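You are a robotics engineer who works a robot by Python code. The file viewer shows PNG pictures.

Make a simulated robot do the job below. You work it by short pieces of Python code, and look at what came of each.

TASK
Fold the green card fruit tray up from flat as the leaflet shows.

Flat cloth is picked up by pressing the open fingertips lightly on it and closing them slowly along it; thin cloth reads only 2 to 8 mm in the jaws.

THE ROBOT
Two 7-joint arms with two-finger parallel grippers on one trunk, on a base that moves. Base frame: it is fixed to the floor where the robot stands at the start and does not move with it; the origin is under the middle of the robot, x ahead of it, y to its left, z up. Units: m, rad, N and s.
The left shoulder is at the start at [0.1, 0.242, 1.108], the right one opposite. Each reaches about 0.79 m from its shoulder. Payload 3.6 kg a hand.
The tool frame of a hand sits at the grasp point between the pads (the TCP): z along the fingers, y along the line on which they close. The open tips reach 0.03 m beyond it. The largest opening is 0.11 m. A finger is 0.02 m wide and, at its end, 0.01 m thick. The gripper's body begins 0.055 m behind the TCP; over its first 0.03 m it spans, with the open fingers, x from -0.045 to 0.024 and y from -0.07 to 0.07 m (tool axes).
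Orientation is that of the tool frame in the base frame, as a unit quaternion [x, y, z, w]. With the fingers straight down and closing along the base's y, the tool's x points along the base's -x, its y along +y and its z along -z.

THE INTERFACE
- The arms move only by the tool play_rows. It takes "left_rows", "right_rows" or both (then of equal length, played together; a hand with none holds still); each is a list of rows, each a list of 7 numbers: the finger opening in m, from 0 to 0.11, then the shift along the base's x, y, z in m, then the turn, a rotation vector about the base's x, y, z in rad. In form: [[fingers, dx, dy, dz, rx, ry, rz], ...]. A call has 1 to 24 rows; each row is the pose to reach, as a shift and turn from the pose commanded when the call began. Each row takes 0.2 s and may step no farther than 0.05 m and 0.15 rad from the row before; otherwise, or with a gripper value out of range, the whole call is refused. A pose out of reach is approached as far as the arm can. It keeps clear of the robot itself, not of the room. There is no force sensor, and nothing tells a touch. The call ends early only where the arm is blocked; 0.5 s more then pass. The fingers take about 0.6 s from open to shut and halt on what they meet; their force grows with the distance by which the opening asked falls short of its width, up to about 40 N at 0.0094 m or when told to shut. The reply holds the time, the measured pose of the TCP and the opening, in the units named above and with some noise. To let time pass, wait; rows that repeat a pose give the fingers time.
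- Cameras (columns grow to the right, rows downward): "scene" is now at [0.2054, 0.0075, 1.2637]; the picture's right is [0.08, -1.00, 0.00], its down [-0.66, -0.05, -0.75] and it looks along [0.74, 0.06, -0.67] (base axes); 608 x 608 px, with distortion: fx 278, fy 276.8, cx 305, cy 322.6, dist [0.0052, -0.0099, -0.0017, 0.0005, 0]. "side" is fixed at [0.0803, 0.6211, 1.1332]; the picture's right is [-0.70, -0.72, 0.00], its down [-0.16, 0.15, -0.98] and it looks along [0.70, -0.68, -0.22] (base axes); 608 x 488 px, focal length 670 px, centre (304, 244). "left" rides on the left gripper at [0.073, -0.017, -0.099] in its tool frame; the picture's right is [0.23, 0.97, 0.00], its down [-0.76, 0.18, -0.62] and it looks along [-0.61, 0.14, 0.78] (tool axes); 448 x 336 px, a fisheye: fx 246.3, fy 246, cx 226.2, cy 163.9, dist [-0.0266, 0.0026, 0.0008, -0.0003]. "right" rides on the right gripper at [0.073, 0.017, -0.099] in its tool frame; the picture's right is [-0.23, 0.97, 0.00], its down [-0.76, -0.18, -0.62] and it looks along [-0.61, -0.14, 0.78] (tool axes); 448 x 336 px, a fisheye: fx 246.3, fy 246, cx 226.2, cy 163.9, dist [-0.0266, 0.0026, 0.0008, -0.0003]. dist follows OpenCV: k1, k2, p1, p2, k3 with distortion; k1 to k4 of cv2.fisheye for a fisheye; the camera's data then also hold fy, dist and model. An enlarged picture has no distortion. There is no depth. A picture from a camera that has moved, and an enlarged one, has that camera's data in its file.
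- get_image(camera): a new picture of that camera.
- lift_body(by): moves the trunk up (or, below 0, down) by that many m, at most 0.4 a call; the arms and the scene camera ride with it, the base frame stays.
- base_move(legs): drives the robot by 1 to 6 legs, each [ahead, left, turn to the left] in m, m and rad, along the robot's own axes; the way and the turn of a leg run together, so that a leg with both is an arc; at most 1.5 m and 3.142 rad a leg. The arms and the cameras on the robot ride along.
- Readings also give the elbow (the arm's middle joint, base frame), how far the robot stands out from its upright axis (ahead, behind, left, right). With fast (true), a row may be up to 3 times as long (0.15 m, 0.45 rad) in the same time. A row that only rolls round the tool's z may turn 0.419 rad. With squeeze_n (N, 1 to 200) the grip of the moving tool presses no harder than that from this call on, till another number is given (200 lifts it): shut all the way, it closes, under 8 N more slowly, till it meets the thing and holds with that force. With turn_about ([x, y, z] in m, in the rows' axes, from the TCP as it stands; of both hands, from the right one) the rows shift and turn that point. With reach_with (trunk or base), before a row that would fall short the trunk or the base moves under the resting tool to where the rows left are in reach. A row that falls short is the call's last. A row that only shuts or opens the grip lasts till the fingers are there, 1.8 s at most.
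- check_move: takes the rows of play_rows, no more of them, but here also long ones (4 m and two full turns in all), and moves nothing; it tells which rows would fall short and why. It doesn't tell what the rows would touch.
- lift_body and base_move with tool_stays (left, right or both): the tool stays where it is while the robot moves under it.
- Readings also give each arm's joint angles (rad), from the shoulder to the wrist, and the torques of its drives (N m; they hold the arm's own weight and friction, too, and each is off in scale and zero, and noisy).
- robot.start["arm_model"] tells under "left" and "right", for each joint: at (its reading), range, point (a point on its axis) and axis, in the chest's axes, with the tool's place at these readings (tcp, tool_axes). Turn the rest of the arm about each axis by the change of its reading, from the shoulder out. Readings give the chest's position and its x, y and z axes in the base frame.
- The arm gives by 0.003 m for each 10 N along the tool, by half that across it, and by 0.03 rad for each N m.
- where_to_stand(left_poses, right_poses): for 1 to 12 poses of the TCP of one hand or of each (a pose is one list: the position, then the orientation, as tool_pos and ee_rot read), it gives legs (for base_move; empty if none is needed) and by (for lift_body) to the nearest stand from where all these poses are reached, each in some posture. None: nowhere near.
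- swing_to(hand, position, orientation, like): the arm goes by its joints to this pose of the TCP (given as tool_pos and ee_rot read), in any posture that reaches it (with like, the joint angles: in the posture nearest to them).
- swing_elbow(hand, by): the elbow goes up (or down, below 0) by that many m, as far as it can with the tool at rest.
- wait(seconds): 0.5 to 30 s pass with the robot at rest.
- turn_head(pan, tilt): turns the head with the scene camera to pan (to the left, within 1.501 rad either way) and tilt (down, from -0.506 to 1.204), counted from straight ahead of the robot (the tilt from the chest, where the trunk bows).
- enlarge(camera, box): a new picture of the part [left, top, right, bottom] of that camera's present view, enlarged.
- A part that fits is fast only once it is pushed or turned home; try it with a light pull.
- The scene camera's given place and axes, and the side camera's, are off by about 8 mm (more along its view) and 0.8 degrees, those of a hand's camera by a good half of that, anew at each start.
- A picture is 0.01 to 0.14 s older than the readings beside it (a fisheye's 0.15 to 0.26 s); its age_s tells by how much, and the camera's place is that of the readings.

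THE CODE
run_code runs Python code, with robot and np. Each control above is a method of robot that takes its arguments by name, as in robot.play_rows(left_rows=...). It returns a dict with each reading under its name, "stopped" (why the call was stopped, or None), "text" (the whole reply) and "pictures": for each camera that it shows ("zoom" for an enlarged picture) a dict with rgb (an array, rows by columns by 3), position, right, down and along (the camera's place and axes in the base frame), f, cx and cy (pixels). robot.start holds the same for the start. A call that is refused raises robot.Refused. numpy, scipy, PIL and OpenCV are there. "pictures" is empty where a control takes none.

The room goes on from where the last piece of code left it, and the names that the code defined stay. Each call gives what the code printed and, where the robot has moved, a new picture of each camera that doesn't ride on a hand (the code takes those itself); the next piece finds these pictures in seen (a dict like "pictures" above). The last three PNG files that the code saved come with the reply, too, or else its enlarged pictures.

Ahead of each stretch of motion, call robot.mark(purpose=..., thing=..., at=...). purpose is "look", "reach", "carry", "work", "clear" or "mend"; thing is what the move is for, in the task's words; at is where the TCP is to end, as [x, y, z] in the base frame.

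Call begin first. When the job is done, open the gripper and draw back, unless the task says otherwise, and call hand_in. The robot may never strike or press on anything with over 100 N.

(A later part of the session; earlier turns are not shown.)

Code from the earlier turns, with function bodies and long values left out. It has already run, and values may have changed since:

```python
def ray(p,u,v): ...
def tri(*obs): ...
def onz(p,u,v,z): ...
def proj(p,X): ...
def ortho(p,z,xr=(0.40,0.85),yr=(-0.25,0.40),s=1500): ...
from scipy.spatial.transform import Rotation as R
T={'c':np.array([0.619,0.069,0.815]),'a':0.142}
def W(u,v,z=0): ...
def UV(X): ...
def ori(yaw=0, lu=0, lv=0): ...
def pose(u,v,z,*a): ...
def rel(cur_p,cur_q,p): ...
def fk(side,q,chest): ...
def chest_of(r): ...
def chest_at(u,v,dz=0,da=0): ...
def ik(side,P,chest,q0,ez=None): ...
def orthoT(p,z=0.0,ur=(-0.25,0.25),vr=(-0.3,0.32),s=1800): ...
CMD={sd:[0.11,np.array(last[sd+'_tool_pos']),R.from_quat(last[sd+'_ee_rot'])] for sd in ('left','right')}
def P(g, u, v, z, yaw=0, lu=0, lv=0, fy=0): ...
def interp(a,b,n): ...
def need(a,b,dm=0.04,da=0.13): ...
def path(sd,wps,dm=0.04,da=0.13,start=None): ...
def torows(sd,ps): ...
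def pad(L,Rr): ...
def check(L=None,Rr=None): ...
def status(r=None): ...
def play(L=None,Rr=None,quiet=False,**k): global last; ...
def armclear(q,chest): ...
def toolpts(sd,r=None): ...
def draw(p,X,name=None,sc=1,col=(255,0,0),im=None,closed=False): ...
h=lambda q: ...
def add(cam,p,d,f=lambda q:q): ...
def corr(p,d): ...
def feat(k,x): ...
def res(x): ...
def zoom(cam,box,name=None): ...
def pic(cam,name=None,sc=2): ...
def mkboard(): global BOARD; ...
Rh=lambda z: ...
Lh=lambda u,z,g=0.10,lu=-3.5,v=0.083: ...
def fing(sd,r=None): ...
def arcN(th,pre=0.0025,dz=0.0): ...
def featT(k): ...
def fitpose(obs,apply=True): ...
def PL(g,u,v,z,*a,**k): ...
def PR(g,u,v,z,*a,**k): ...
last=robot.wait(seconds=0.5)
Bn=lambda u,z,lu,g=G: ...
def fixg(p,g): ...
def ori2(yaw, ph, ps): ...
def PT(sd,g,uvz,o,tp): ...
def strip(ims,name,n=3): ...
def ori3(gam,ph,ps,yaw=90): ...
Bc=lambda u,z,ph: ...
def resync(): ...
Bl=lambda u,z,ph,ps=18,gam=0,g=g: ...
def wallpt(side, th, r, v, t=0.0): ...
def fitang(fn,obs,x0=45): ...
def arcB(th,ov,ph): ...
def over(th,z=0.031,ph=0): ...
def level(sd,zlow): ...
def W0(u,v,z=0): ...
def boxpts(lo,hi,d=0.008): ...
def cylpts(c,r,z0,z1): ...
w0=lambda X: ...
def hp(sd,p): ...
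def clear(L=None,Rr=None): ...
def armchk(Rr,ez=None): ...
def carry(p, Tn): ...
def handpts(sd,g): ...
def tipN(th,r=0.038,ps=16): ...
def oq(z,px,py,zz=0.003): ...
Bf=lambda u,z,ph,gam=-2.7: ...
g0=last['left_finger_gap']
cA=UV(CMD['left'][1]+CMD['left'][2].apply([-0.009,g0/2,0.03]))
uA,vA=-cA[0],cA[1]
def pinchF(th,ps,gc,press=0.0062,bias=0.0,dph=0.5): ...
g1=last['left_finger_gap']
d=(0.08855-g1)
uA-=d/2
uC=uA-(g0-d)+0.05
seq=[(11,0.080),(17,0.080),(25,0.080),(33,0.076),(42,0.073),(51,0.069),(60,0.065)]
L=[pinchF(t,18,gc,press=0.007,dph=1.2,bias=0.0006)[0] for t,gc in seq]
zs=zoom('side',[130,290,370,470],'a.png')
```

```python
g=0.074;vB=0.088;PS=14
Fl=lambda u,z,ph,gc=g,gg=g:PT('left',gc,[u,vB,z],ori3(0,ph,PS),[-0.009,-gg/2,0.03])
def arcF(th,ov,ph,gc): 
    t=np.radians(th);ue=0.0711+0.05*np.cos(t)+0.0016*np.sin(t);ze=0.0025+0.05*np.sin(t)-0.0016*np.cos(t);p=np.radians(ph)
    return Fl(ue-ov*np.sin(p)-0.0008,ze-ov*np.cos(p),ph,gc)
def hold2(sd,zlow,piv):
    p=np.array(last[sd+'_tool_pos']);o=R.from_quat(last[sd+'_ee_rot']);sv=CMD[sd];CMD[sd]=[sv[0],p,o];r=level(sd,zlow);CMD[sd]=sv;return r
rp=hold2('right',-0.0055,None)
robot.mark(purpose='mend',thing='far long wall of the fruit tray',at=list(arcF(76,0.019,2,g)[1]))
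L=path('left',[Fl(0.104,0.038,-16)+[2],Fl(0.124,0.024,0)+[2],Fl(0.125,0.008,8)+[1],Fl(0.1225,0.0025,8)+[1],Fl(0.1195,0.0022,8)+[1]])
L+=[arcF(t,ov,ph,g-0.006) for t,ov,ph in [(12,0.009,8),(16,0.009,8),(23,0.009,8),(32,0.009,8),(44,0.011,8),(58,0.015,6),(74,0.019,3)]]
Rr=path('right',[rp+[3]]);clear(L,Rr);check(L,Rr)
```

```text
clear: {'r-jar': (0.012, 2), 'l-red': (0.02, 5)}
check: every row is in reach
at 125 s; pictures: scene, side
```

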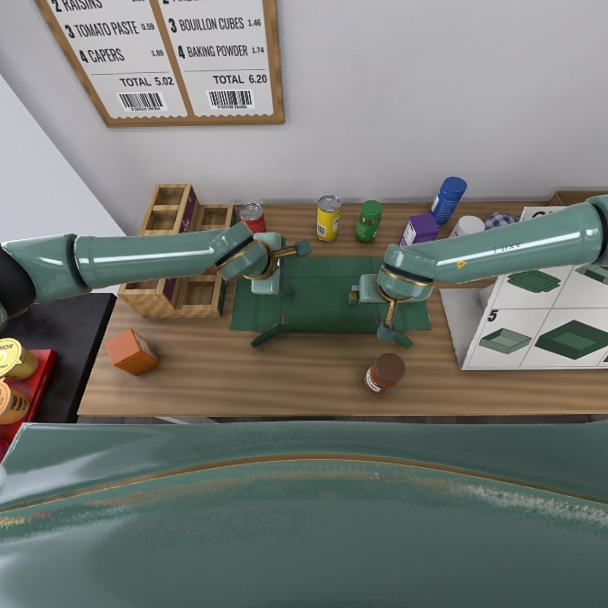

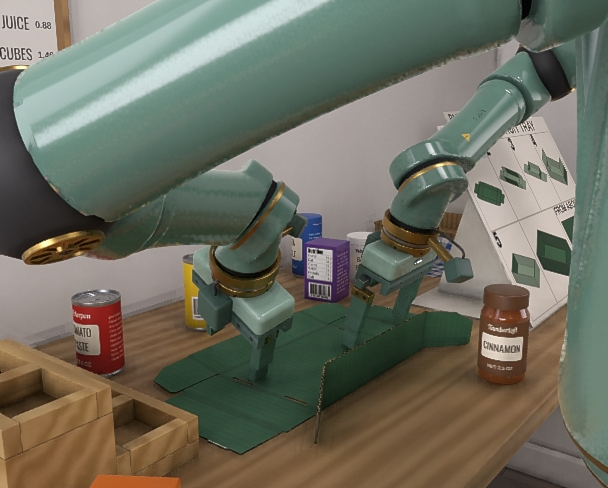

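```python
play(L,Rr,squeeze_n=4)
print(fing('left'))
zs=zoom('side',[130,290,370,470],'a.png');zl=pic('left','b.png')
```

```text
left tip [0.0481 0.0808 0.0363] err mm [0.2 1.4 1.1] rot [ 0.003 -0.     0.007] gap 0.0683 elb [-0.1   0.37  0.31] 
   q [1.354, 0.361, -1.602, 1.414, -2.089, 1.412, -0.929] tq [14.78, -1.97, 5.57, 2.76, 0.73, 0.47, -0.08]
right tip [ 0.0008 -0.1102  0.0061] err mm [ 0.5 -0.5  8.1] rot [-0.    -0.006  0.013] gap 0.1095 elb [-0.12 -0.37  0.34] 
   q [1.466, 0.639, -2.004, 1.997, -2.766, 1.36, -1.874] tq [4.47, -0.56, 1.06, 1.83, 0.86, 0.3, 0.07]
[[0.082  0.0907 0.0322]
 [0.0824 0.0713 0.0369]
 [0.0138 0.0902 0.0357]
 [0.0142 0.0708 0.0405]]
at 128 s; pictures: scene, side, a.png, b.png
```

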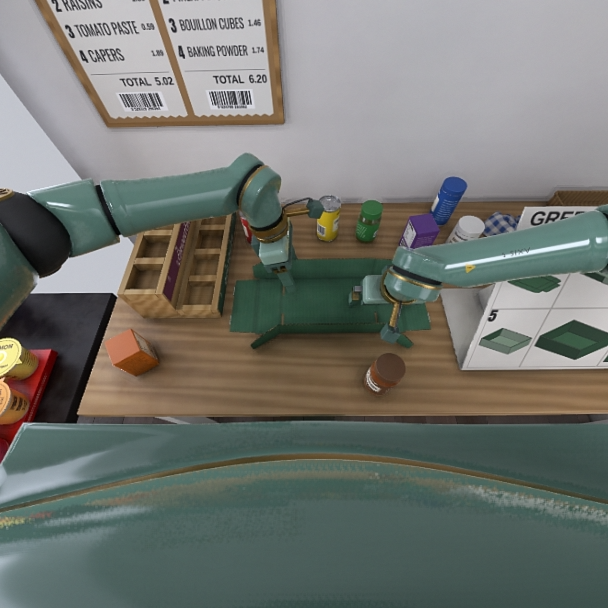

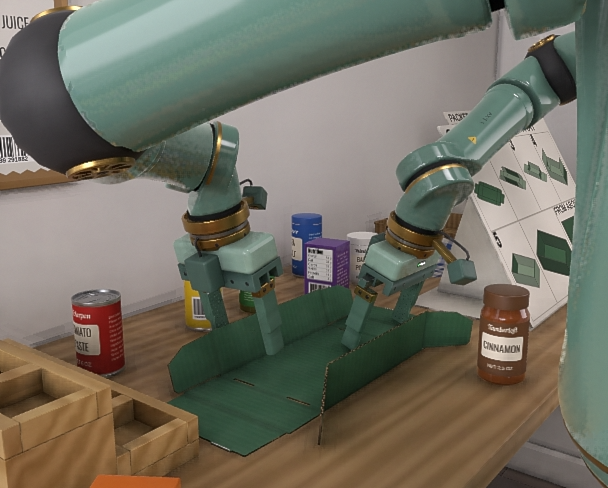

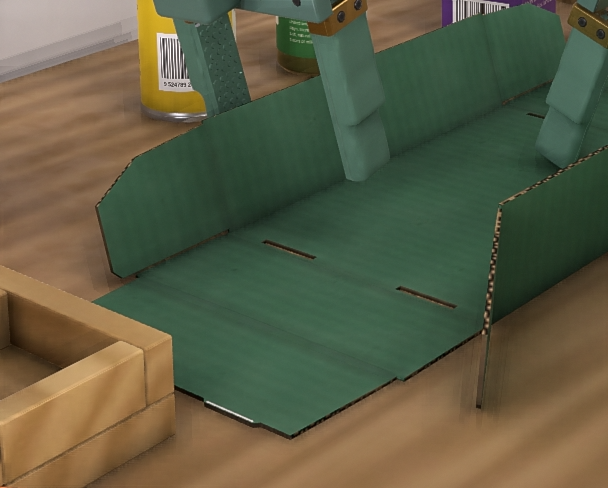

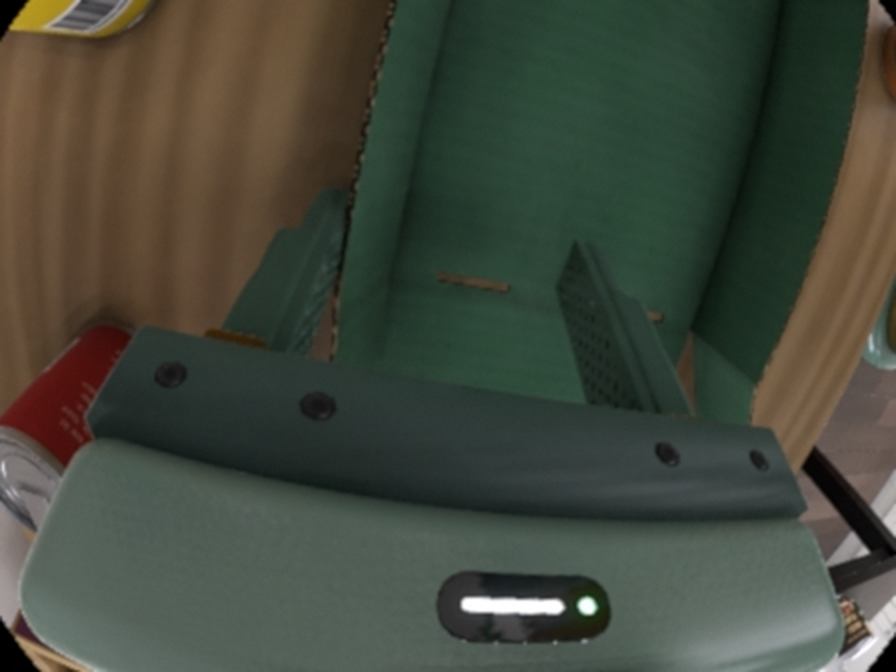

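```python
fitpose([(zs,dict(sLf=(289,249),sLn=(426,297),cLn=(290,434),nLf=(229,231),sRf=(561,120)))][:0]+[(zs,{'sLf':(289,249),'sLn':(426,297),'cLn':(290,434),(0.0372+0.0145,-0.1003,0.0025):(527,113)})])
g=0.068
def tipF(th,r=0.038):
    t=np.radians(th);return Fl(0.0711+r*np.cos(t)+0.0016*np.sin(t),0.0025+r*np.sin(t)-0.0016*np.cos(t),0,g,g)
robot.mark(purpose='work',thing='far long wall of the fruit tray',at=list(tipF(145)[1]))
L=[Fl(0.074,0.035,1,g,g),tipF(104),tipF(120),tipF(134),tipF(146)]
clear(L);play(L,[CMD['right']],squeeze_n=200)
print(fing('left'))
zs=zoom('side',[130,290,370,470],'a.png')
for th in (130,135,140,145):print(th,proj(zs,wallpt(1,th,0.05,0.1023,0.0008)))
```

```text
shift [-0.0018  0.0009  0.    ] turn deg 0.6858662978259212 res mm [-0.4  0.  -0.1 -0.2  0.2  0.1  0.2  0. ]
clear: {'r-jar': (0.012, 0)}
left tip [0.0074 0.0815 0.0286] err mm [0.7 2.2 1.3] rot [ 0.002 -0.005  0.003] gap 0.0682 elb [-0.11  0.39  0.31] 
   q [1.321, 0.452, -1.634, 1.672, -2.234, 1.367, -0.707] tq [11.77, -0.58, 4.41, 3.67, 0.91, 0.56, 0.09]
right tip [ 0.0011 -0.111   0.0061] err mm [ 0.4 -0.4  8.1] rot [-0.    -0.006  0.013] gap 0.1095 elb [-0.12 -0.36  0.34] 
   q [1.466, 0.639, -2.005, 1.997, -2.766, 1.358, -1.876] tq [4.17, -0.26, 1.07, 1.82, 0.89, 0.31, 0.08]
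[[ 0.0415  0.0913  0.0264]
 [ 0.0415  0.0719  0.0312]
 [-0.0267  0.0911  0.026 ]
 [-0.0267  0.0717  0.0308]]
130 [[278.824  164.7807]]
135 [[284.7006 173.0054]]
140 [[290.1449 181.7244]]
145 [[295.1085 190.8655]]
at 130 s; pictures: scene, side, a.png
```

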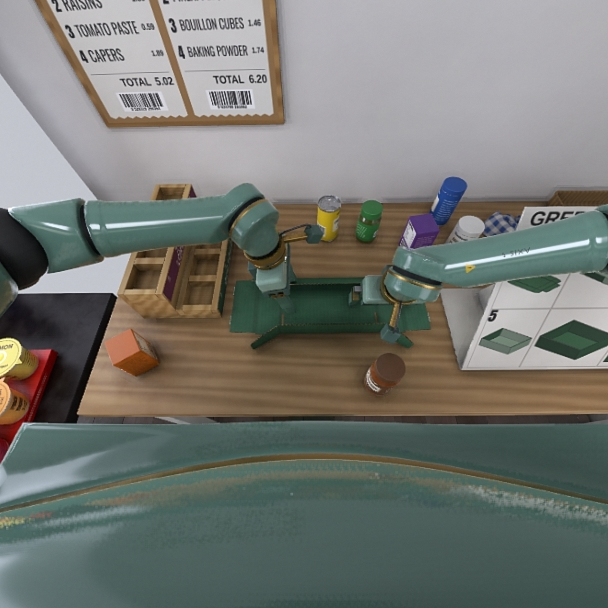

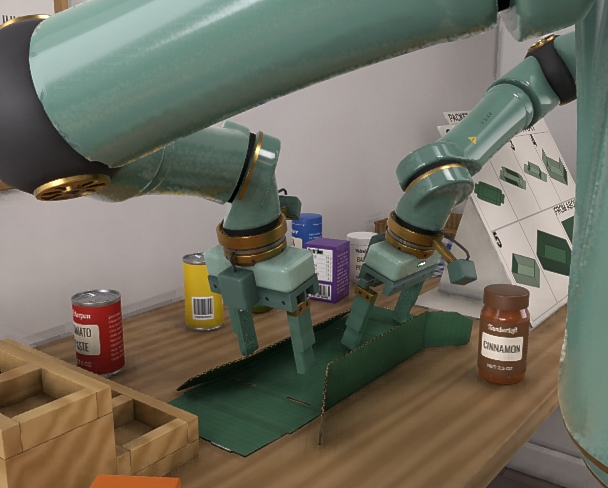

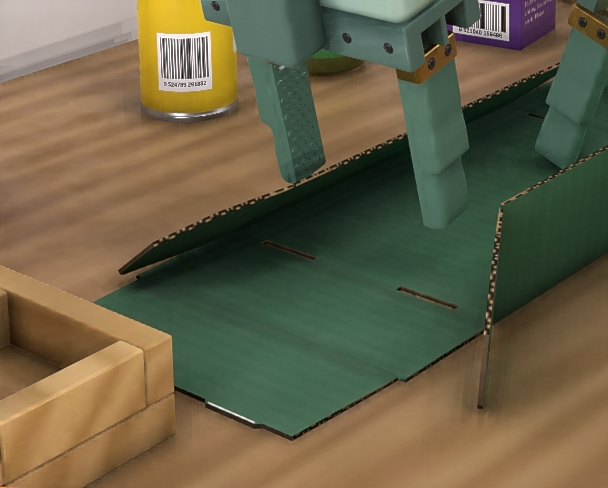

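```python
play([tipF(150)],quiet=True)
robot.wait(seconds=2.0)
zoom('side',[130,290,370,470],'b.png')
def earpt(side,end,al,r,ur,hu,hv,z):
    a=np.radians(al);d=np.array([-side*np.sin(a),end*np.cos(a)]);n=np.array([side*np.cos(a),end*np.sin(a)])
    rho=hu*abs(n[0])+hv*abs(n[1])+0.001;c=np.array([side*ur,end*0.1032])+r*d+rho*n;return [c[0],c[1],z]
Fc=lambda uvz,ps=10,gg=g:PT('left',gg,uvz,ori3(0,0,ps),[0,-gg/2-0.005,0.03])
robot.mark(purpose='reach',thing='far left ear of the fruit tray',at=list(Fc([0.099,0.143,0.024])[1]))
L=[tipF(128),tipF(100),Fl(0.088,0.032,0,g,g),Fc([0.103,0.105,0.027],12),Fc([0.101,0.143,0.024])]
E=[Fc(earpt(1,1,a,0.042,0.076,0.005,0.01,0.024)) for a in (0,25,50,75,100,125,150,175)]
clear(L+E);check(L+E);play(L)
zs=zoom('side',[130,290,370,470],'a.png');zoom('scene',[220,220,450,380],'c.png')
for th in (65,70,75,80):print(th,proj(zs,wallpt(1,th,0.05,0.1023,0.0008)),proj(zs,wallpt(1,th,0.05,-0.1023,0.0008)))
```

```text
clear: {'r-jar': (0.012, 0), 'l-red': (0.034, 4)}
check: every row is in reach
left tip [0.0613 0.1447 0.0228] err mm [-0.5  1.9 -1.2] rot [-0.008  0.004  0.002] gap 0.0679 elb [-0.1   0.41  0.32] 
   q [1.367, 0.494, -1.651, 1.473, -2.117, 1.384, -0.965] tq [17.3, -0.76, 6.44, 2.16, 0.08, -0.01, 0.0]
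right tip [ 0.0011 -0.1109  0.0061] err mm [ 0.3 -0.3  8.1] rot [-0.    -0.006  0.013] gap 0.1095 elb [-0.13 -0.36  0.34] 
   q [1.466, 0.639, -2.005, 1.995, -2.766, 1.356, -1.876] tq [4.56, -0.29, 0.99, 1.73, 0.92, 0.41, 0.12]
65 [[188.8923 124.1333]] [[466.4717  16.8219]]
70 [[195.2135 122.3243]] [[472.5314  15.0025]]
75 [[201.8299 121.3387]] [[478.8332  13.8612]]
80 [[208.694  121.1935]] [[485.3311  13.4131]]
at 134 s; pictures: scene, side, b.png, a.png, c.png
```

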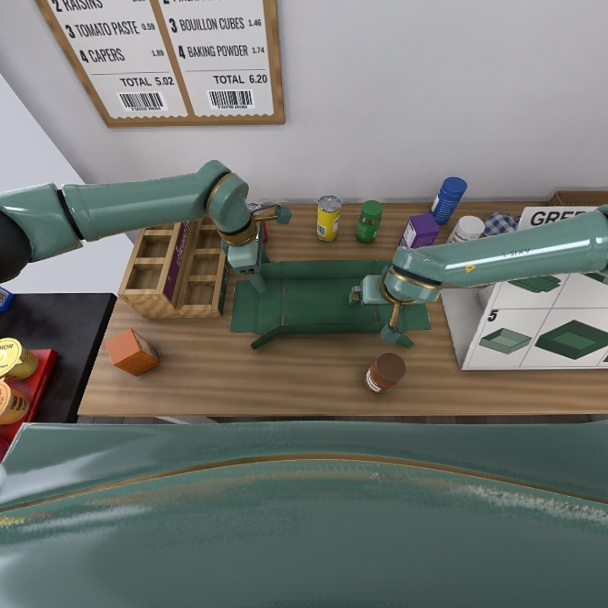

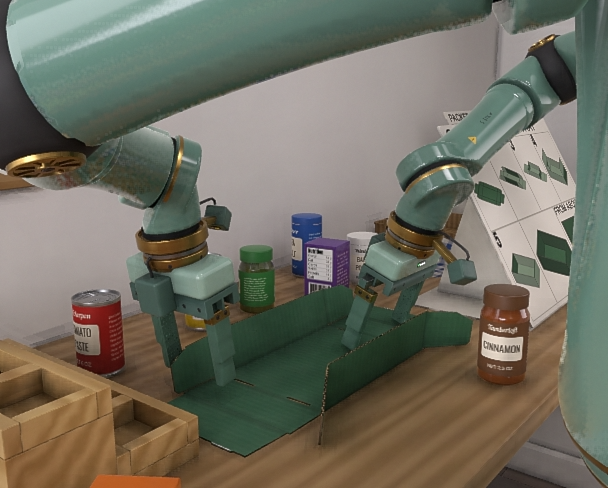

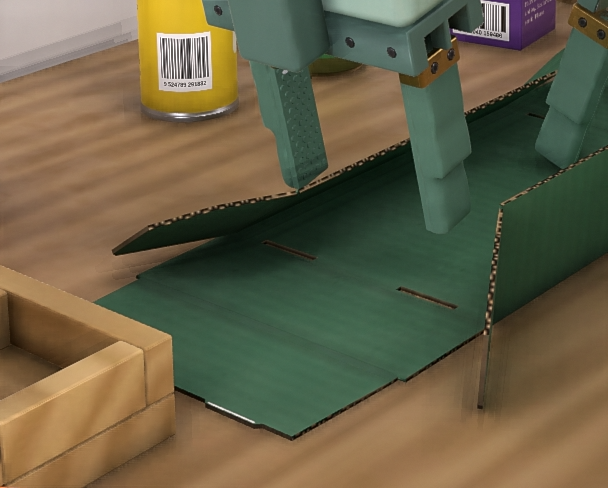

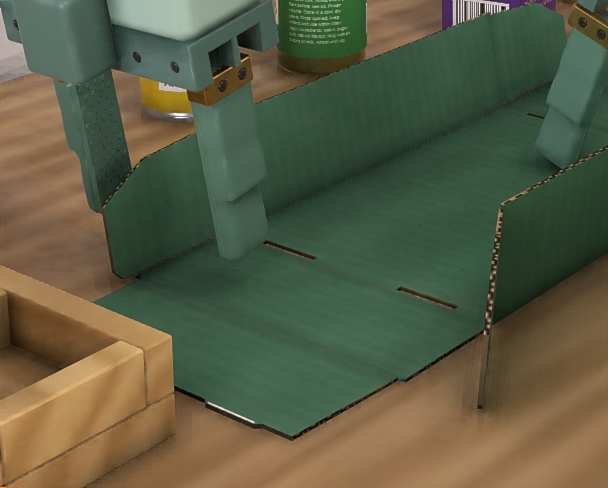

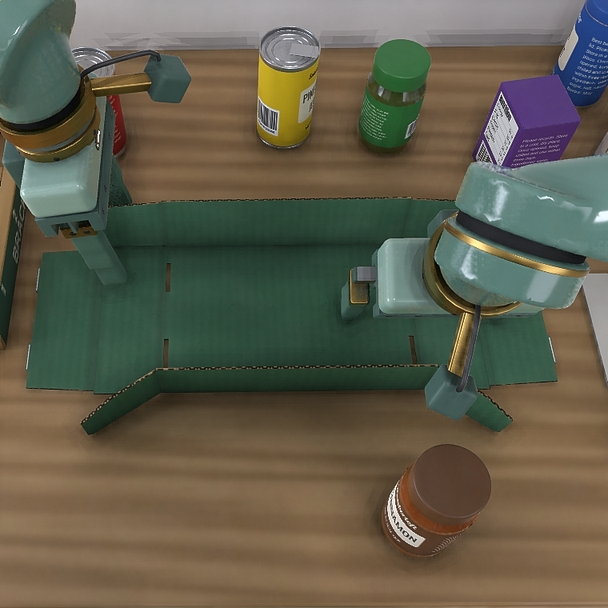

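```python
robot.mark(purpose='work',thing='far left ear of the fruit tray',at=list(E[-1][1]))
E=[Fc(earpt(1,1,a,0.042,0.074,0.005,0.01,0.024)) for a in (5,30,55,80,105,130,152,172)]
play(E)
zoom('side',[130,290,370,470],'a.png');pic('left','b.png')
```

```text
left tip [0.0202 0.0629 0.0232] err mm [-1.5  0.3 -0.8] rot [-0.001  0.006  0.   ] gap 0.0679 elb [-0.09  0.36  0.31] 
   q [1.356, 0.332, -1.669, 1.534, -2.22, 1.417, -0.733] tq [16.3, -0.79, 6.77, 2.45, -0.06, -0.16, -0.01]
right tip [ 0.0011 -0.1109  0.0061] err mm [ 0.3 -0.3  8.1] rot [-0.    -0.006  0.013] gap 0.1098 elb [-0.13 -0.36  0.34] 
   q [1.466, 0.639, -2.005, 1.997, -2.766, 1.358, -1.876] tq [3.55, 0.41, 1.15, 1.5, 0.85, 0.12, 0.04]
at 137 s; pictures: scene, side, a.png, b.png
```

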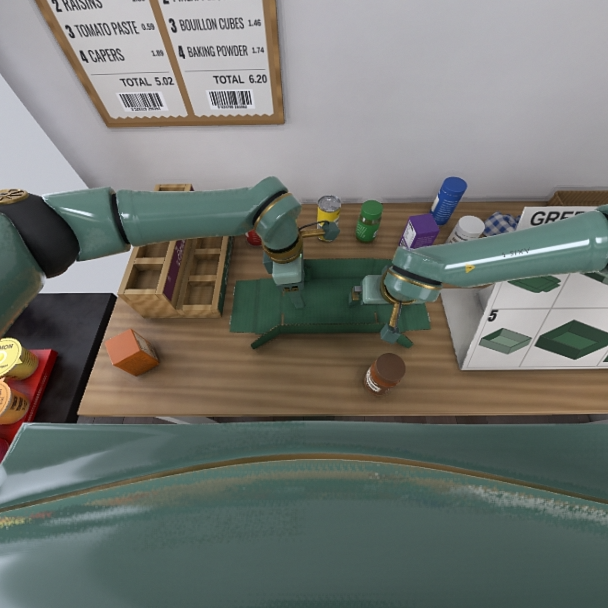

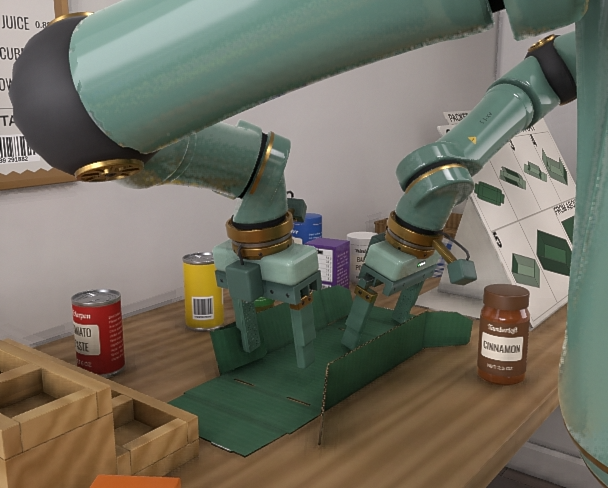

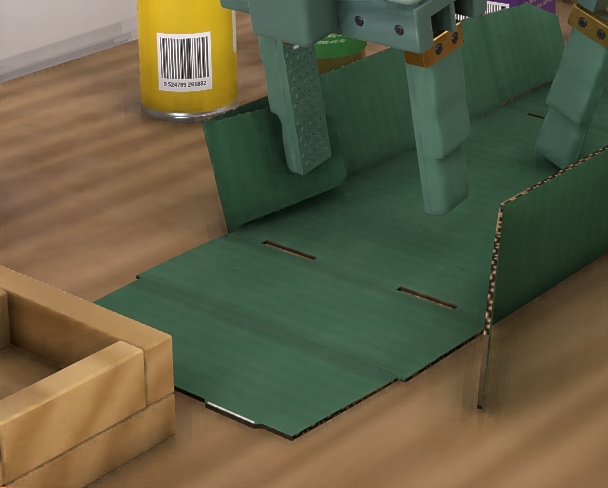

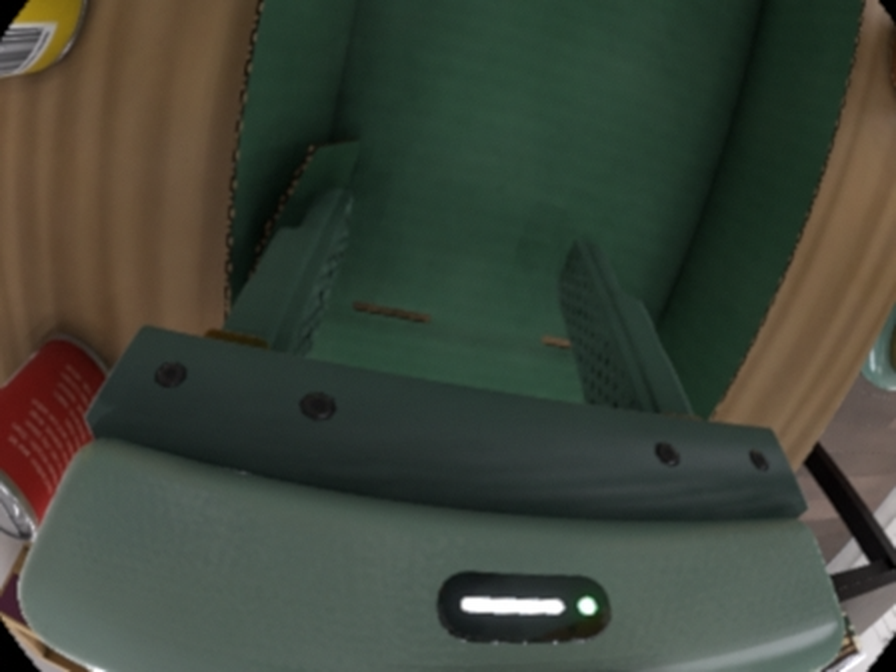

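```python
tip=UV(onz(zs,481,407,0.8205));al0=np.degrees(np.arctan2(tip[0]+0.072,tip[1]-0.1032));print(tip,al0)
st=earpt(-1,1,al0-16,0.042,0.074,0.005,0.01,0.024);print(st)
e0=earpt(1,1,178,0.042,0.074,0.005,0.01,0.024)
robot.mark(purpose='reach',thing='near left ear of the fruit tray',at=list(Fc(st)[1]))
L=[Fc(e0)]+path('left',[Fc([0.056,0.066,0.045]),Fc([0.035,0.075,0.068]),Fc([-0.09,0.113,0.068])+[4],Fc([st[0],st[1],0.056]),Fc(st)],start=Fc(e0))
clear(L);check(L);play(L)
zs=zoom('side',[130,290,370,470],'a.png');zoom('scene',[220,220,450,380],'c.png')
```

```text
[-0.1041  0.1544  0.0015] -32.10047366857592
[np.float64(-0.11312984963371478), np.float64(0.12247893991275469), 0.024]
clear: {'r-jar': (0.012, 0)}
check: every row is in reach
left tip [-0.1546  0.1226  0.0245] err mm [-2.4  0.2  0.5] rot [-0.002  0.004  0.   ] gap 0.0679 elb [-0.13  0.44  0.29] 
   q [1.265, 0.627, -1.808, 2.262, -2.602, 1.499, -0.274] tq [11.59, 0.76, 5.34, 4.14, 0.08, -0.03, -0.04]
right tip [ 0.0011 -0.1109  0.0061] err mm [ 0.3 -0.3  8.1] rot [-0.    -0.006  0.013] gap 0.1098 elb [-0.13 -0.36  0.34] 
   q [1.466, 0.639, -2.005, 1.997, -2.766, 1.358, -1.876] tq [3.89, -0.39, 1.22, 1.12, 0.85, 0.25, 0.07]
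at 139 s; pictures: scene, side, a.png, c.png
```

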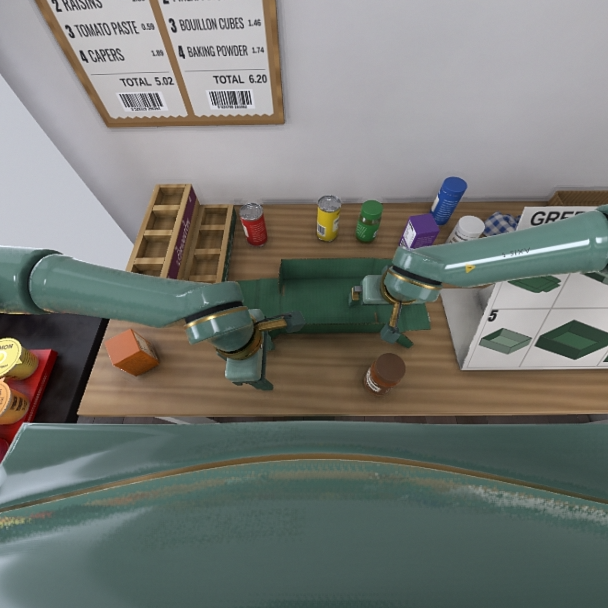

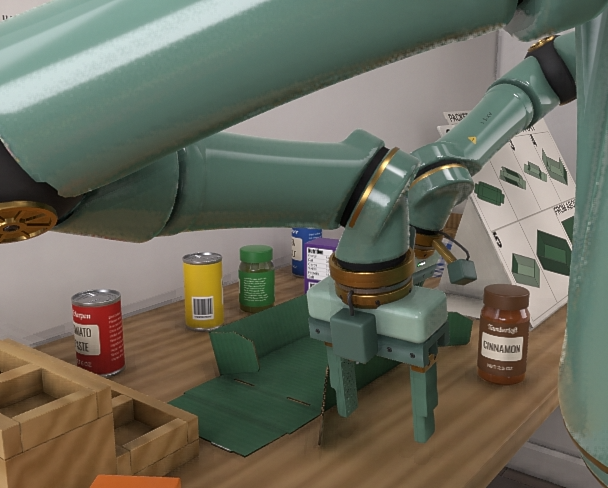

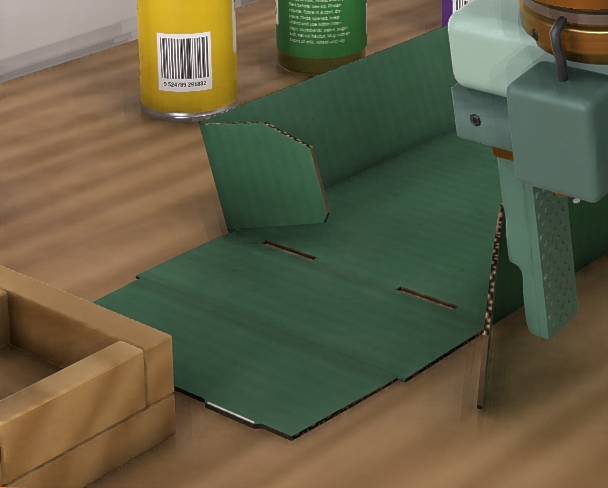

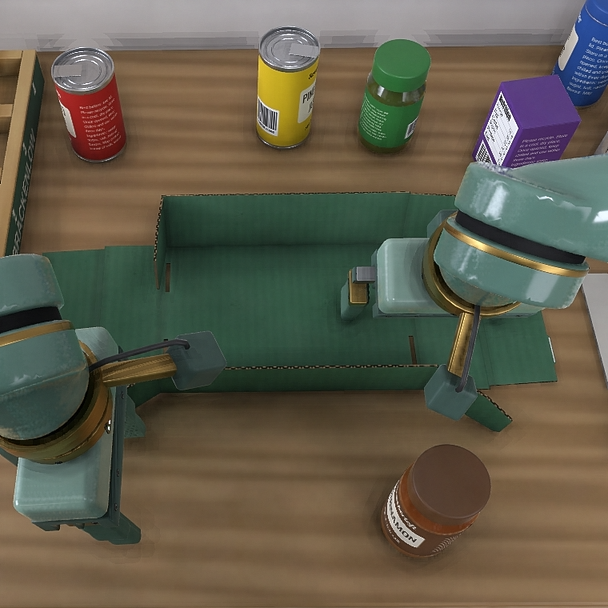

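```python
L=[]
for a,gg in [(-25,0.068),(0,0.068),(27,0.068),(54,0.062),(80,0.055),(105,0.046),(130,0.036),(152,0.024),(171,0.010)]:
    L.append(Fc(earpt(-1,1,a,0.042,0.0735,0.005,0.01,0.024),10,gg))
robot.mark(purpose='work',thing='near left ear of the fruit tray',at=list(L[-1][1]))
clear(L);check(L);play(L)
print(fing('left'))
zoom('side',[200,290,440,470],'a.png');pic('left','b.png')
```

```text
clear: {'r-jar': (0.012, 0), 'hands': (0.03, 8)}
check: every row is in reach
left tip [-0.0687  0.0628  0.0239] err mm [ 0.8 -0.1 -0.1] rot [-0.     0.     0.001] gap 0.0105 elb [-0.1   0.38  0.3 ] 
   q [1.321, 0.41, -1.726, 1.892, -2.403, 1.457, -0.438] tq [12.88, -1.81, 6.38, 4.36, 0.45, -0.33, -0.01]
right tip [ 0.0004 -0.11    0.0059] err mm [-0.4  0.7  7.9] rot [-0.    -0.006  0.003] gap 0.1095 elb [-0.13 -0.36  0.34] 
   q [1.466, 0.639, -2.004, 1.995, -2.77, 1.363, -1.869] tq [3.5, -0.6, 0.98, 2.28, 0.96, -0.03, -0.22]
[[-0.0635  0.0727  0.0221]
 [-0.0634  0.053   0.0256]
 [-0.074   0.0727  0.0221]
 [-0.0739  0.053   0.0256]]
at 141 s; pictures: scene, side, a.png, b.png
```

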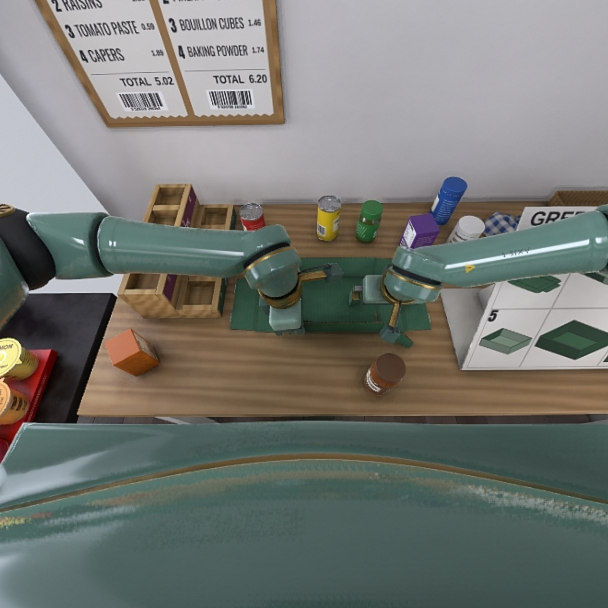

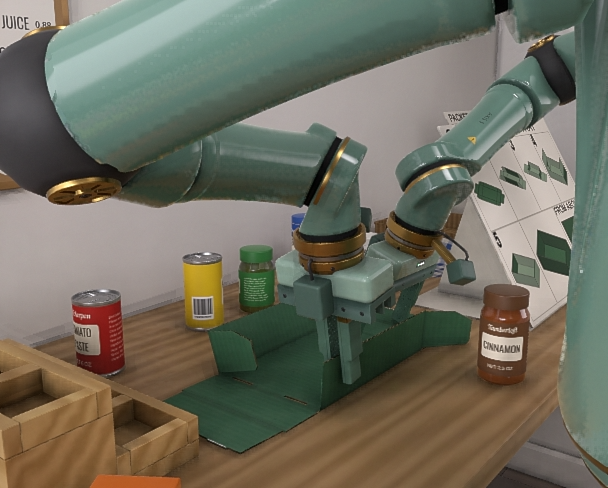

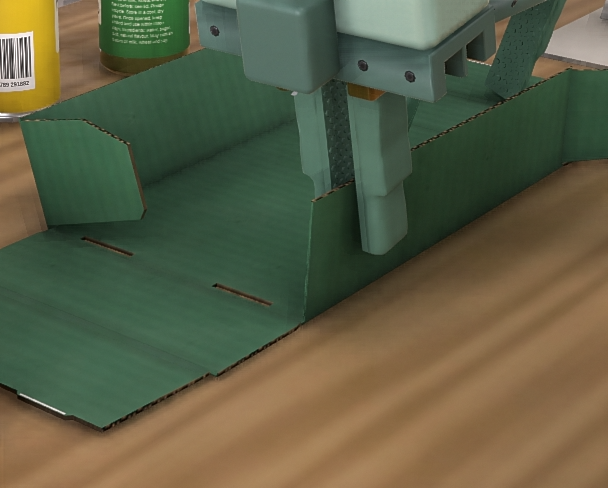

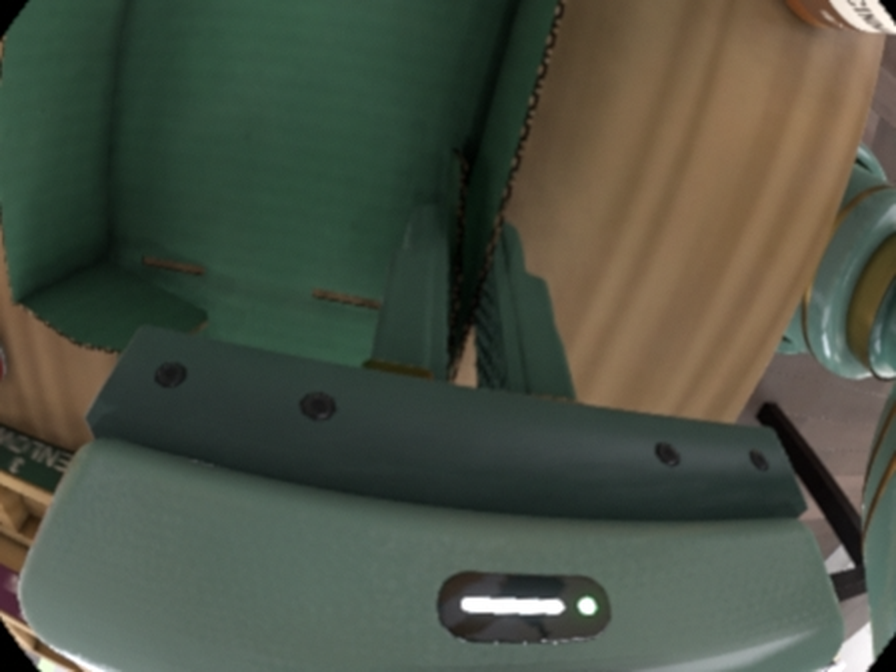

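```python
Rc=lambda uvz,gg=0.0,yaw=0,lu=0,lv=0:PT('right',gg,uvz,ori(yaw,lu,lv),[0,gg/2+0.005,0.03])
Lg=lambda gg,ps=10,u=-0.0708:PT('left',gg,[u,0.063,0.024],ori3(0,0,ps),[0,0,0.03])
FE=[];
for a,gg,lu,lv,dr in [(0,0,-20,10,0.010),(28,0,-20,10,0.008),(55,0,-19,8,0.005),(80,0,-17,6,0.002),(105,0.02,-14,4,0),(130,0.04,-11,2,0),(152,0.06,-8,0,0),(174,0.07,-6,0,0)]:
    q=earpt(1,-1,a,0.042,0.075,0.01,0.005,0.024);q[0]+=dr;FE.append(Rc(q,gg,-10,lu,lv))
R1=path('right',[Rc([0.01,-0.075,0.04],0.07,-3,-20,3)+[2],Rc([0.04,-0.11,0.07],0.03,-7,-20,7)+[2],Rc([0.116,-0.143,0.067],0,-10,-20,10)+[3],Rc([0.118,-0.143,0.024],0,-10,-20,10)+[2]])
NE=[]
for a,gg,lv in [(-25,0,0),(0,0,0),(27,0,0),(54,0,0),(80,0.01,-1),(105,0.03,-2),(130,0.05,-3),(152,0.07,-4),(174,0.085,-5)]:
    NE.append(Rc(earpt(-1,-1,a,0.042,0.0735,0.01,0.005,0.024),gg,0,0,lv))
st=earpt(-1,-1,-58,0.042,0.0735,0.01,0.005,0.024);st[1]+=0.008;print(st)
R2=path('right',[Rc([0.058,-0.066,0.048],0.07,-10,-6,0)+[1],Rc([0.03,-0.075,0.07],0.055,-8,-4,0)+[1],Rc([-0.10,-0.105,0.068],0.0,0,0,0)+[4],Rc([st[0],st[1],0.056]),Rc(st)+[1]],start=FE[-1])
L=[Lg(0.0)]
for X in (R1,FE,R2,NE):clear(L,X);armchk(X)
check(L,R1+FE);check(L,[R1[3],R1[-1],FE[-1]]+R2+NE)
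```

```text
[np.float64(-0.11470306868460561), np.float64(-0.10851866290316964), 0.024]
clear: {'r-jar': (0.024, 0), 'hands': (0.025, 1), 'r-pur': (0.017, 8)}
forearm to leaflet [0.076 0.083 0.081 0.082 0.071 0.064 0.06  0.046 0.034] q [ 1.51  0.51 -1.91  1.55 -2.54  1.38 -2.1 ]
clear: {'r-pur': (0.028, 0), 'hands': (0.027, 4)}
forearm to leaflet [0.037 0.045 0.054 0.06  0.059 0.054 0.046 0.043] q [ 1.51  0.53 -1.87  1.63 -2.25  1.37 -2.17]
clear: {'hands': (0.026, 3), 'r-jar': (0.013, 7)}
forearm to leaflet [0.056 0.073 0.079 0.088 0.101 0.114 0.117 0.104] q [ 1.5   0.71 -1.99  2.19 -2.44  1.46 -1.98]
clear: {'r-jar': (0.024, 0), 'r-leaf': (0.023, 2), 'hands': (0.04, 7)}
forearm to leaflet [0.097 0.085 0.073 0.064 0.059 0.058 0.06  0.064 0.071] q [ 1.48  0.72 -1.92  2.   -2.28  1.33 -2.16]
check: every row is in reach
check: every row is in reach
at 141 s; pictures: scene, side
```

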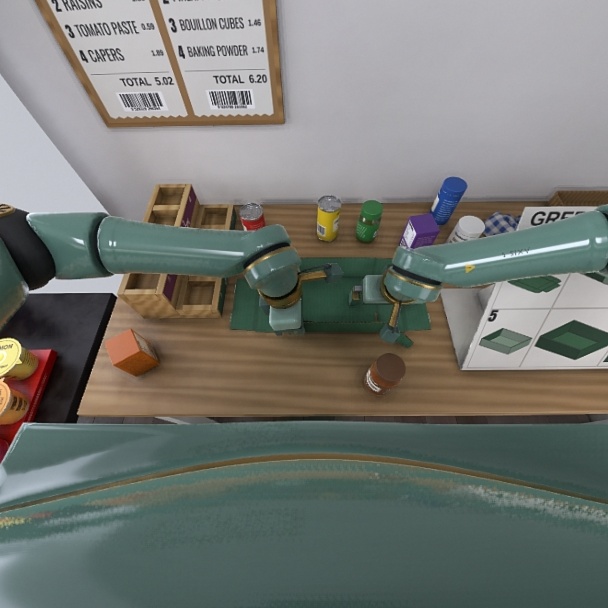

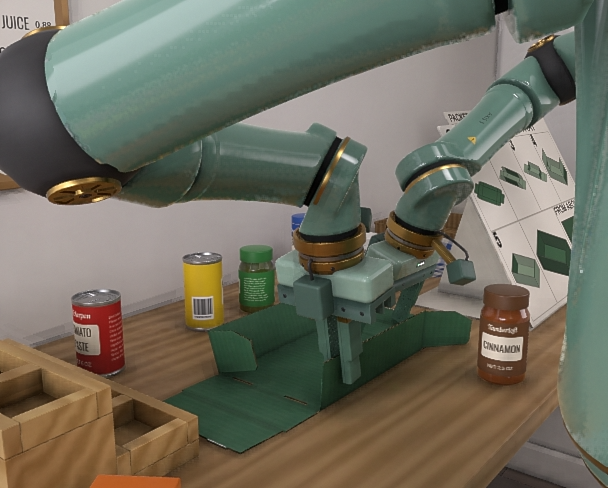

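```python
for ez in (1.22,1.26):
    for X in (R1,FE,R2,NE):armchk(X,ez)
print(last['right_elbow'])
zoom('side',[370,0,530,160],'a.png')
ch=chest_of(last);print(armclear(last['right_joint angles'],ch))
```

```text
forearm to leaflet [0.084 0.089 0.088 0.089 0.08  0.075 0.073 0.066 0.062] q [ 1.71  0.41 -2.23  1.55 -2.3   1.14 -1.9 ]
forearm to leaflet [0.058 0.059 0.065 0.073 0.073 0.07  0.065 0.068] q [ 1.71  0.45 -2.17  1.63 -2.    1.11 -2.04]
forearm to leaflet [0.073 0.083 0.087 0.095 0.105 0.118 0.12  0.108] q [ 1.72  0.6  -2.25  2.19 -2.3   1.22 -1.79]
forearm to leaflet [0.1   0.088 0.077 0.069 0.066 0.065 0.067 0.071 0.077] q [ 1.72  0.62 -2.21  2.   -2.1   1.07 -2.  ]
forearm to leaflet [0.097 0.102 0.102 0.103 0.096 0.093 0.094 0.09  0.089] q [ 1.86  0.27 -2.5   1.55 -2.08  0.9  -1.73]
forearm to leaflet [0.082 0.08  0.083 0.092 0.092 0.09  0.087 0.092] q [ 1.86  0.33 -2.41  1.63 -1.76  0.88 -1.95]
forearm to leaflet [0.094 0.1   0.101 0.107 0.116 0.127 0.128 0.116] q [ 1.87  0.48 -2.43  2.19 -2.2   1.   -1.64]
forearm to leaflet [0.105 0.093 0.082 0.076 0.076 0.077 0.079 0.081 0.085] q [ 1.87  0.5  -2.42  2.   -1.97  0.84 -1.88]
[0.5365, -0.2955, 1.1562]
[0.089 0.073 0.138 0.138]
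at 141 s; pictures: a.png
```

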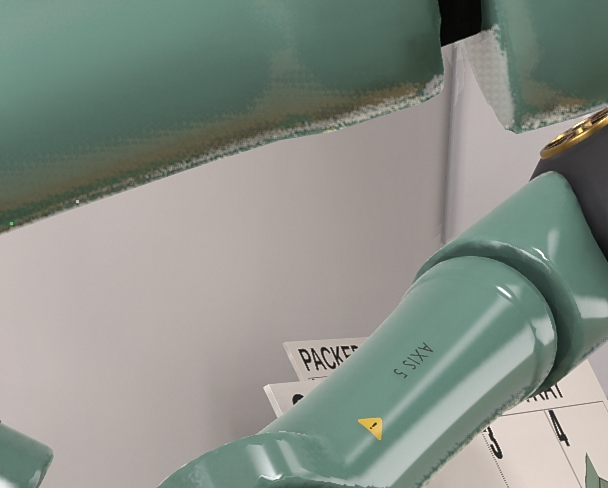

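```python
robot.mark(purpose='reach',thing='far right ear of the fruit tray',at=list(R1[-1][1]))
play([Lg(0.0)],R1[:4],squeeze_n=25)
last=robot.swing_elbow(hand='right',by=1.265-last['right_elbow'][2]);status()
play(None,R1[4:7]);print(armclear(last['right_joint angles'],chest_of(last)))
zs=zoom('side',[200,270,490,470],'a.png');zr=pic('right','b.png');zoom('scene',[220,220,450,380],'c.png')
```

```text
left tip [-0.0716  0.062   0.0238] err mm [-0.7 -1.  -0.2] rot [-0.002  0.002  0.003] gap 0.0075 elb [-0.1   0.38  0.3 ] 
   q [1.319, 0.414, -1.728, 1.908, -2.412, 1.461, -0.426] tq [13.56, -0.58, 5.99, 2.85, 0.13, 0.03, -0.01]
right tip [ 0.0384 -0.1276  0.0737] err mm [1.2 2.3 2.2] rot [-0.007  0.002  0.003] gap 0.0536 elb [-0.11 -0.36  0.39] 
   q [1.648, 0.618, -1.969, 1.969, -2.595, 1.527, -1.96] tq [12.85, -0.09, 7.51, 1.8, -0.3, 0.15, -0.12]
left tip [-0.0716  0.0621  0.0238] err mm [-0.7 -0.9 -0.2] rot [-0.002  0.002  0.003] gap 0.0075 elb [-0.1   0.38  0.3 ] 
   q [1.321, 0.414, -1.728, 1.909, -2.41, 1.463, -0.424] tq [13.12, -0.46, 6.17, 3.15, -0.02, -0.19, 0.01]
right tip [ 0.0393 -0.1283  0.0726] err mm [2.1 1.6 1.1] rot [-0.007  0.002  0.003] gap 0.0311 elb [-0.1  -0.33  0.44] 
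   q [1.857, 0.517, -2.231, 1.969, -2.423, 1.293, -1.758] tq [13.8, 0.54, 7.26, 1.16, -0.23, 0.31, -0.15]
left tip [-0.0717  0.0621  0.0238] err mm [-0.8 -0.9 -0.2] rot [-0.002  0.002  0.005] gap 0.0075 elb [-0.1   0.38  0.3 ] 
   q [1.321, 0.414, -1.728, 1.909, -2.41, 1.463, -0.424] tq [13.49, -0.66, 5.84, 2.66, -0.03, -0.04, -0.04]
right tip [ 0.1149 -0.1482  0.0671] err mm [ 0.1 -0.2 -0.4] rot [-0.007  0.004  0.002] gap 0.0002 elb [-0.09 -0.31  0.43] 
   q [1.808, 0.452, -2.208, 1.642, -2.274, 1.229, -1.95] tq [16.0, 0.76, 7.11, 0.2, -0.3, 0.19, -0.16]
[0.118 0.087 0.144 0.149]
at 147 s; pictures: scene, side, a.png, b.png, c.png
```

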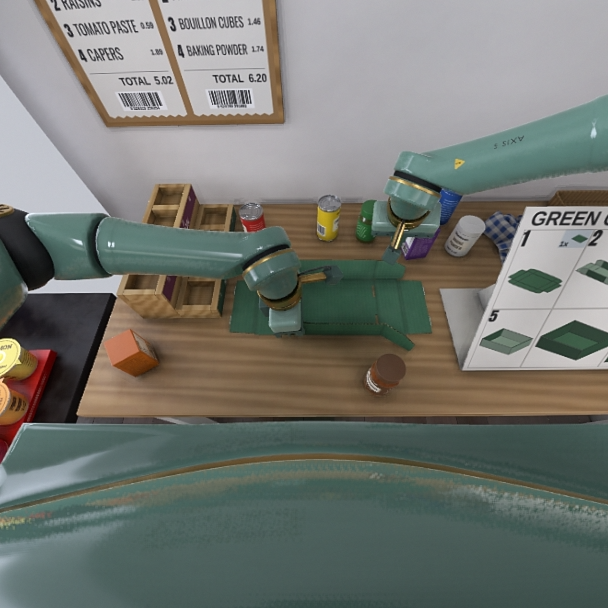

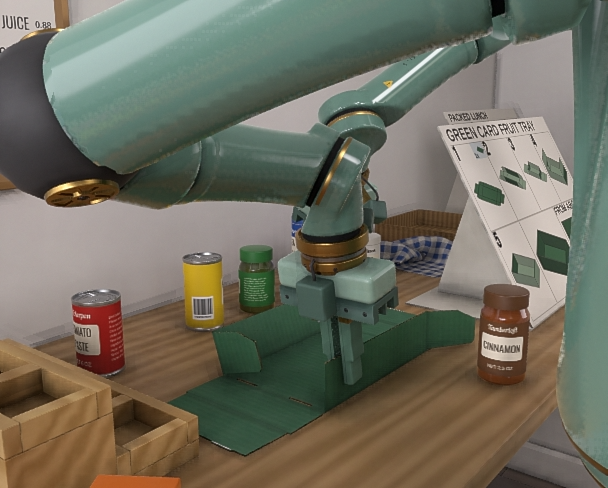

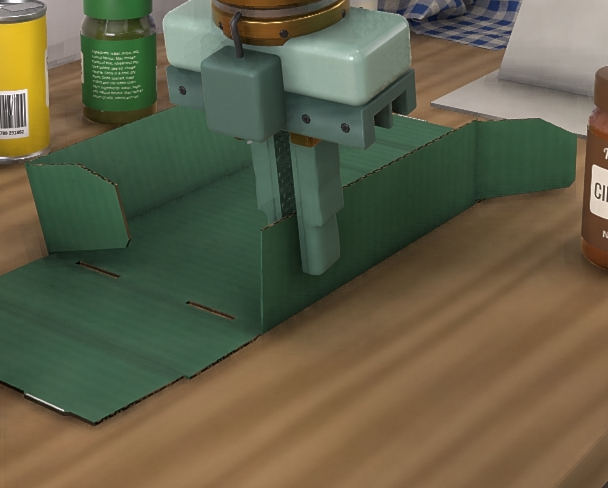

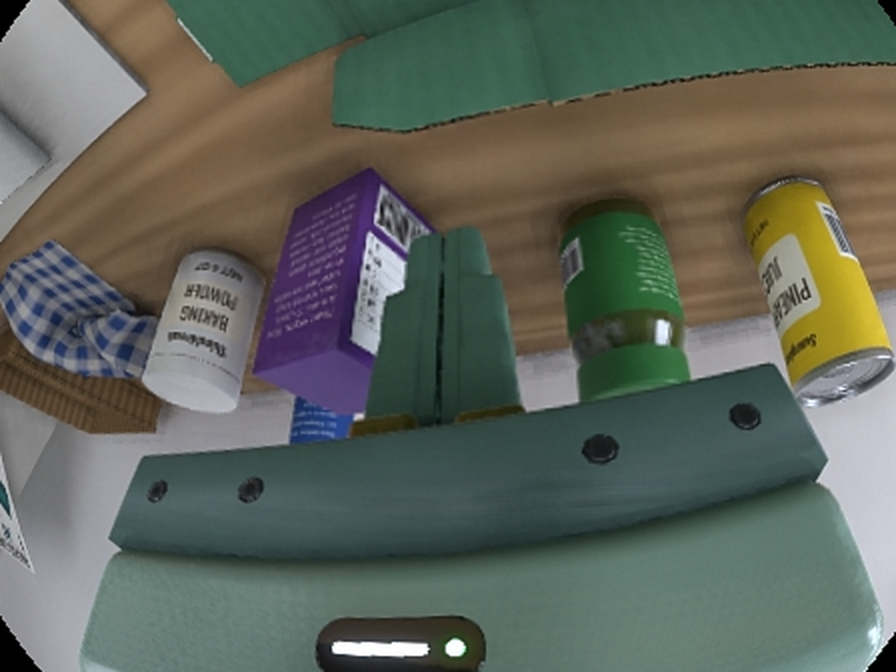

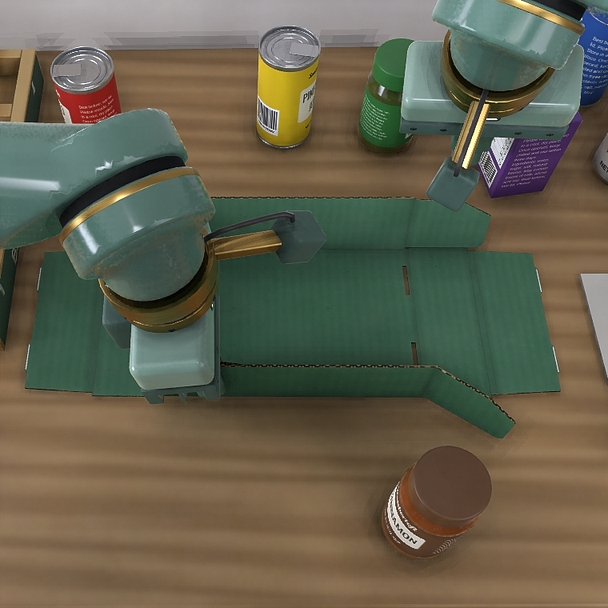

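```python
zc=zoom('scene',[220,220,450,380])
fitpose([(zs,dict(sLf=(98,269),sLn=(210,310),cLn=(95,421))),(zc,dict(sRf=(406,280),cRn=(560,391),cRf=(532,253),cLn=(25,388),cLf=(45,252)))])
fitang(lambda th,r,v:wallpt(1,th,r,v),[(zs,(0.05,0.1023),(28,164)),(zr,(0.05,-0.1023),h((551,104)))],75)
FE=[]
for a,gg,lu,lv,dr in [(0,0,-20,10,0.010),(28,0,-20,10,0.008),(55,0,-19,8,0.005),(80,0,-17,6,0.002),(105,0.02,-14,4,0),(130,0.04,-11,2,0),(152,0.06,-8,0,0),(173,0.07,-6,0,0)]:
    q=earpt(1,-1,a,0.042,0.075,0.01,0.005,0.024);q[0]+=dr;FE.append(Rc(q,gg,-10,lu,lv))
D=path('right',[Rc([0.119,-0.143,0.026],0,-10,-20,10)+[2]])
clear(None,D+FE);armchk(D+FE,1.235)
robot.mark(purpose='work',thing='far right ear of the fruit tray',at=list(FE[-1][1]))
play(None,D+FE,squeeze_n=200);print(armclear(last['right_joint angles'],chest_of(last)))
zs=zoom('side',[200,270,490,470],'a.png');zr=pic('right','b.png')
```

```text
shift [-0.0048 -0.0005  0.    ] turn deg -1.064891527188222 res mm [-0.3  0.4  0.1  0.1 -0.4  1.1  0.3  0.   0.4 -0.5 -0.1  0.4  0.3 -0.4
  0.1  0.4]
angle [73.5613] res [-0.9 -0.3  2.4 -1.8]
clear: {'r-pur': (0.018, 1), 'hands': (0.024, 6)}
forearm to leaflet [0.074 0.07  0.066 0.067 0.072 0.08  0.08  0.077 0.072 0.075] q [ 1.77  0.42 -2.25  1.67 -1.95  1.04 -1.95]
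left tip [-0.0677  0.063   0.0233] err mm [-0.4  0.7 -0.7] rot [-0.     0.003  0.003] gap 0.0075 elb [-0.1   0.38  0.3 ] 
   q [1.321, 0.41, -1.726, 1.906, -2.407, 1.464, -0.428] tq [13.53, -0.98, 5.68, 2.96, 0.07, 0.09, -0.06]
right tip [ 0.05   -0.1022  0.0228] err mm [-1.4  0.3 -0.5] rot [-0.008  0.004  0.002] gap 0.0696 elb [-0.08 -0.32  0.39] 
   q [1.689, 0.476, -2.129, 1.672, -2.063, 1.164, -2.005] tq [15.4, -0.16, 7.31, 1.03, -0.09, 0.17, -0.13]
[0.087 0.063 0.148 0.159]
at 150 s; pictures: scene, side, a.png, b.png
```

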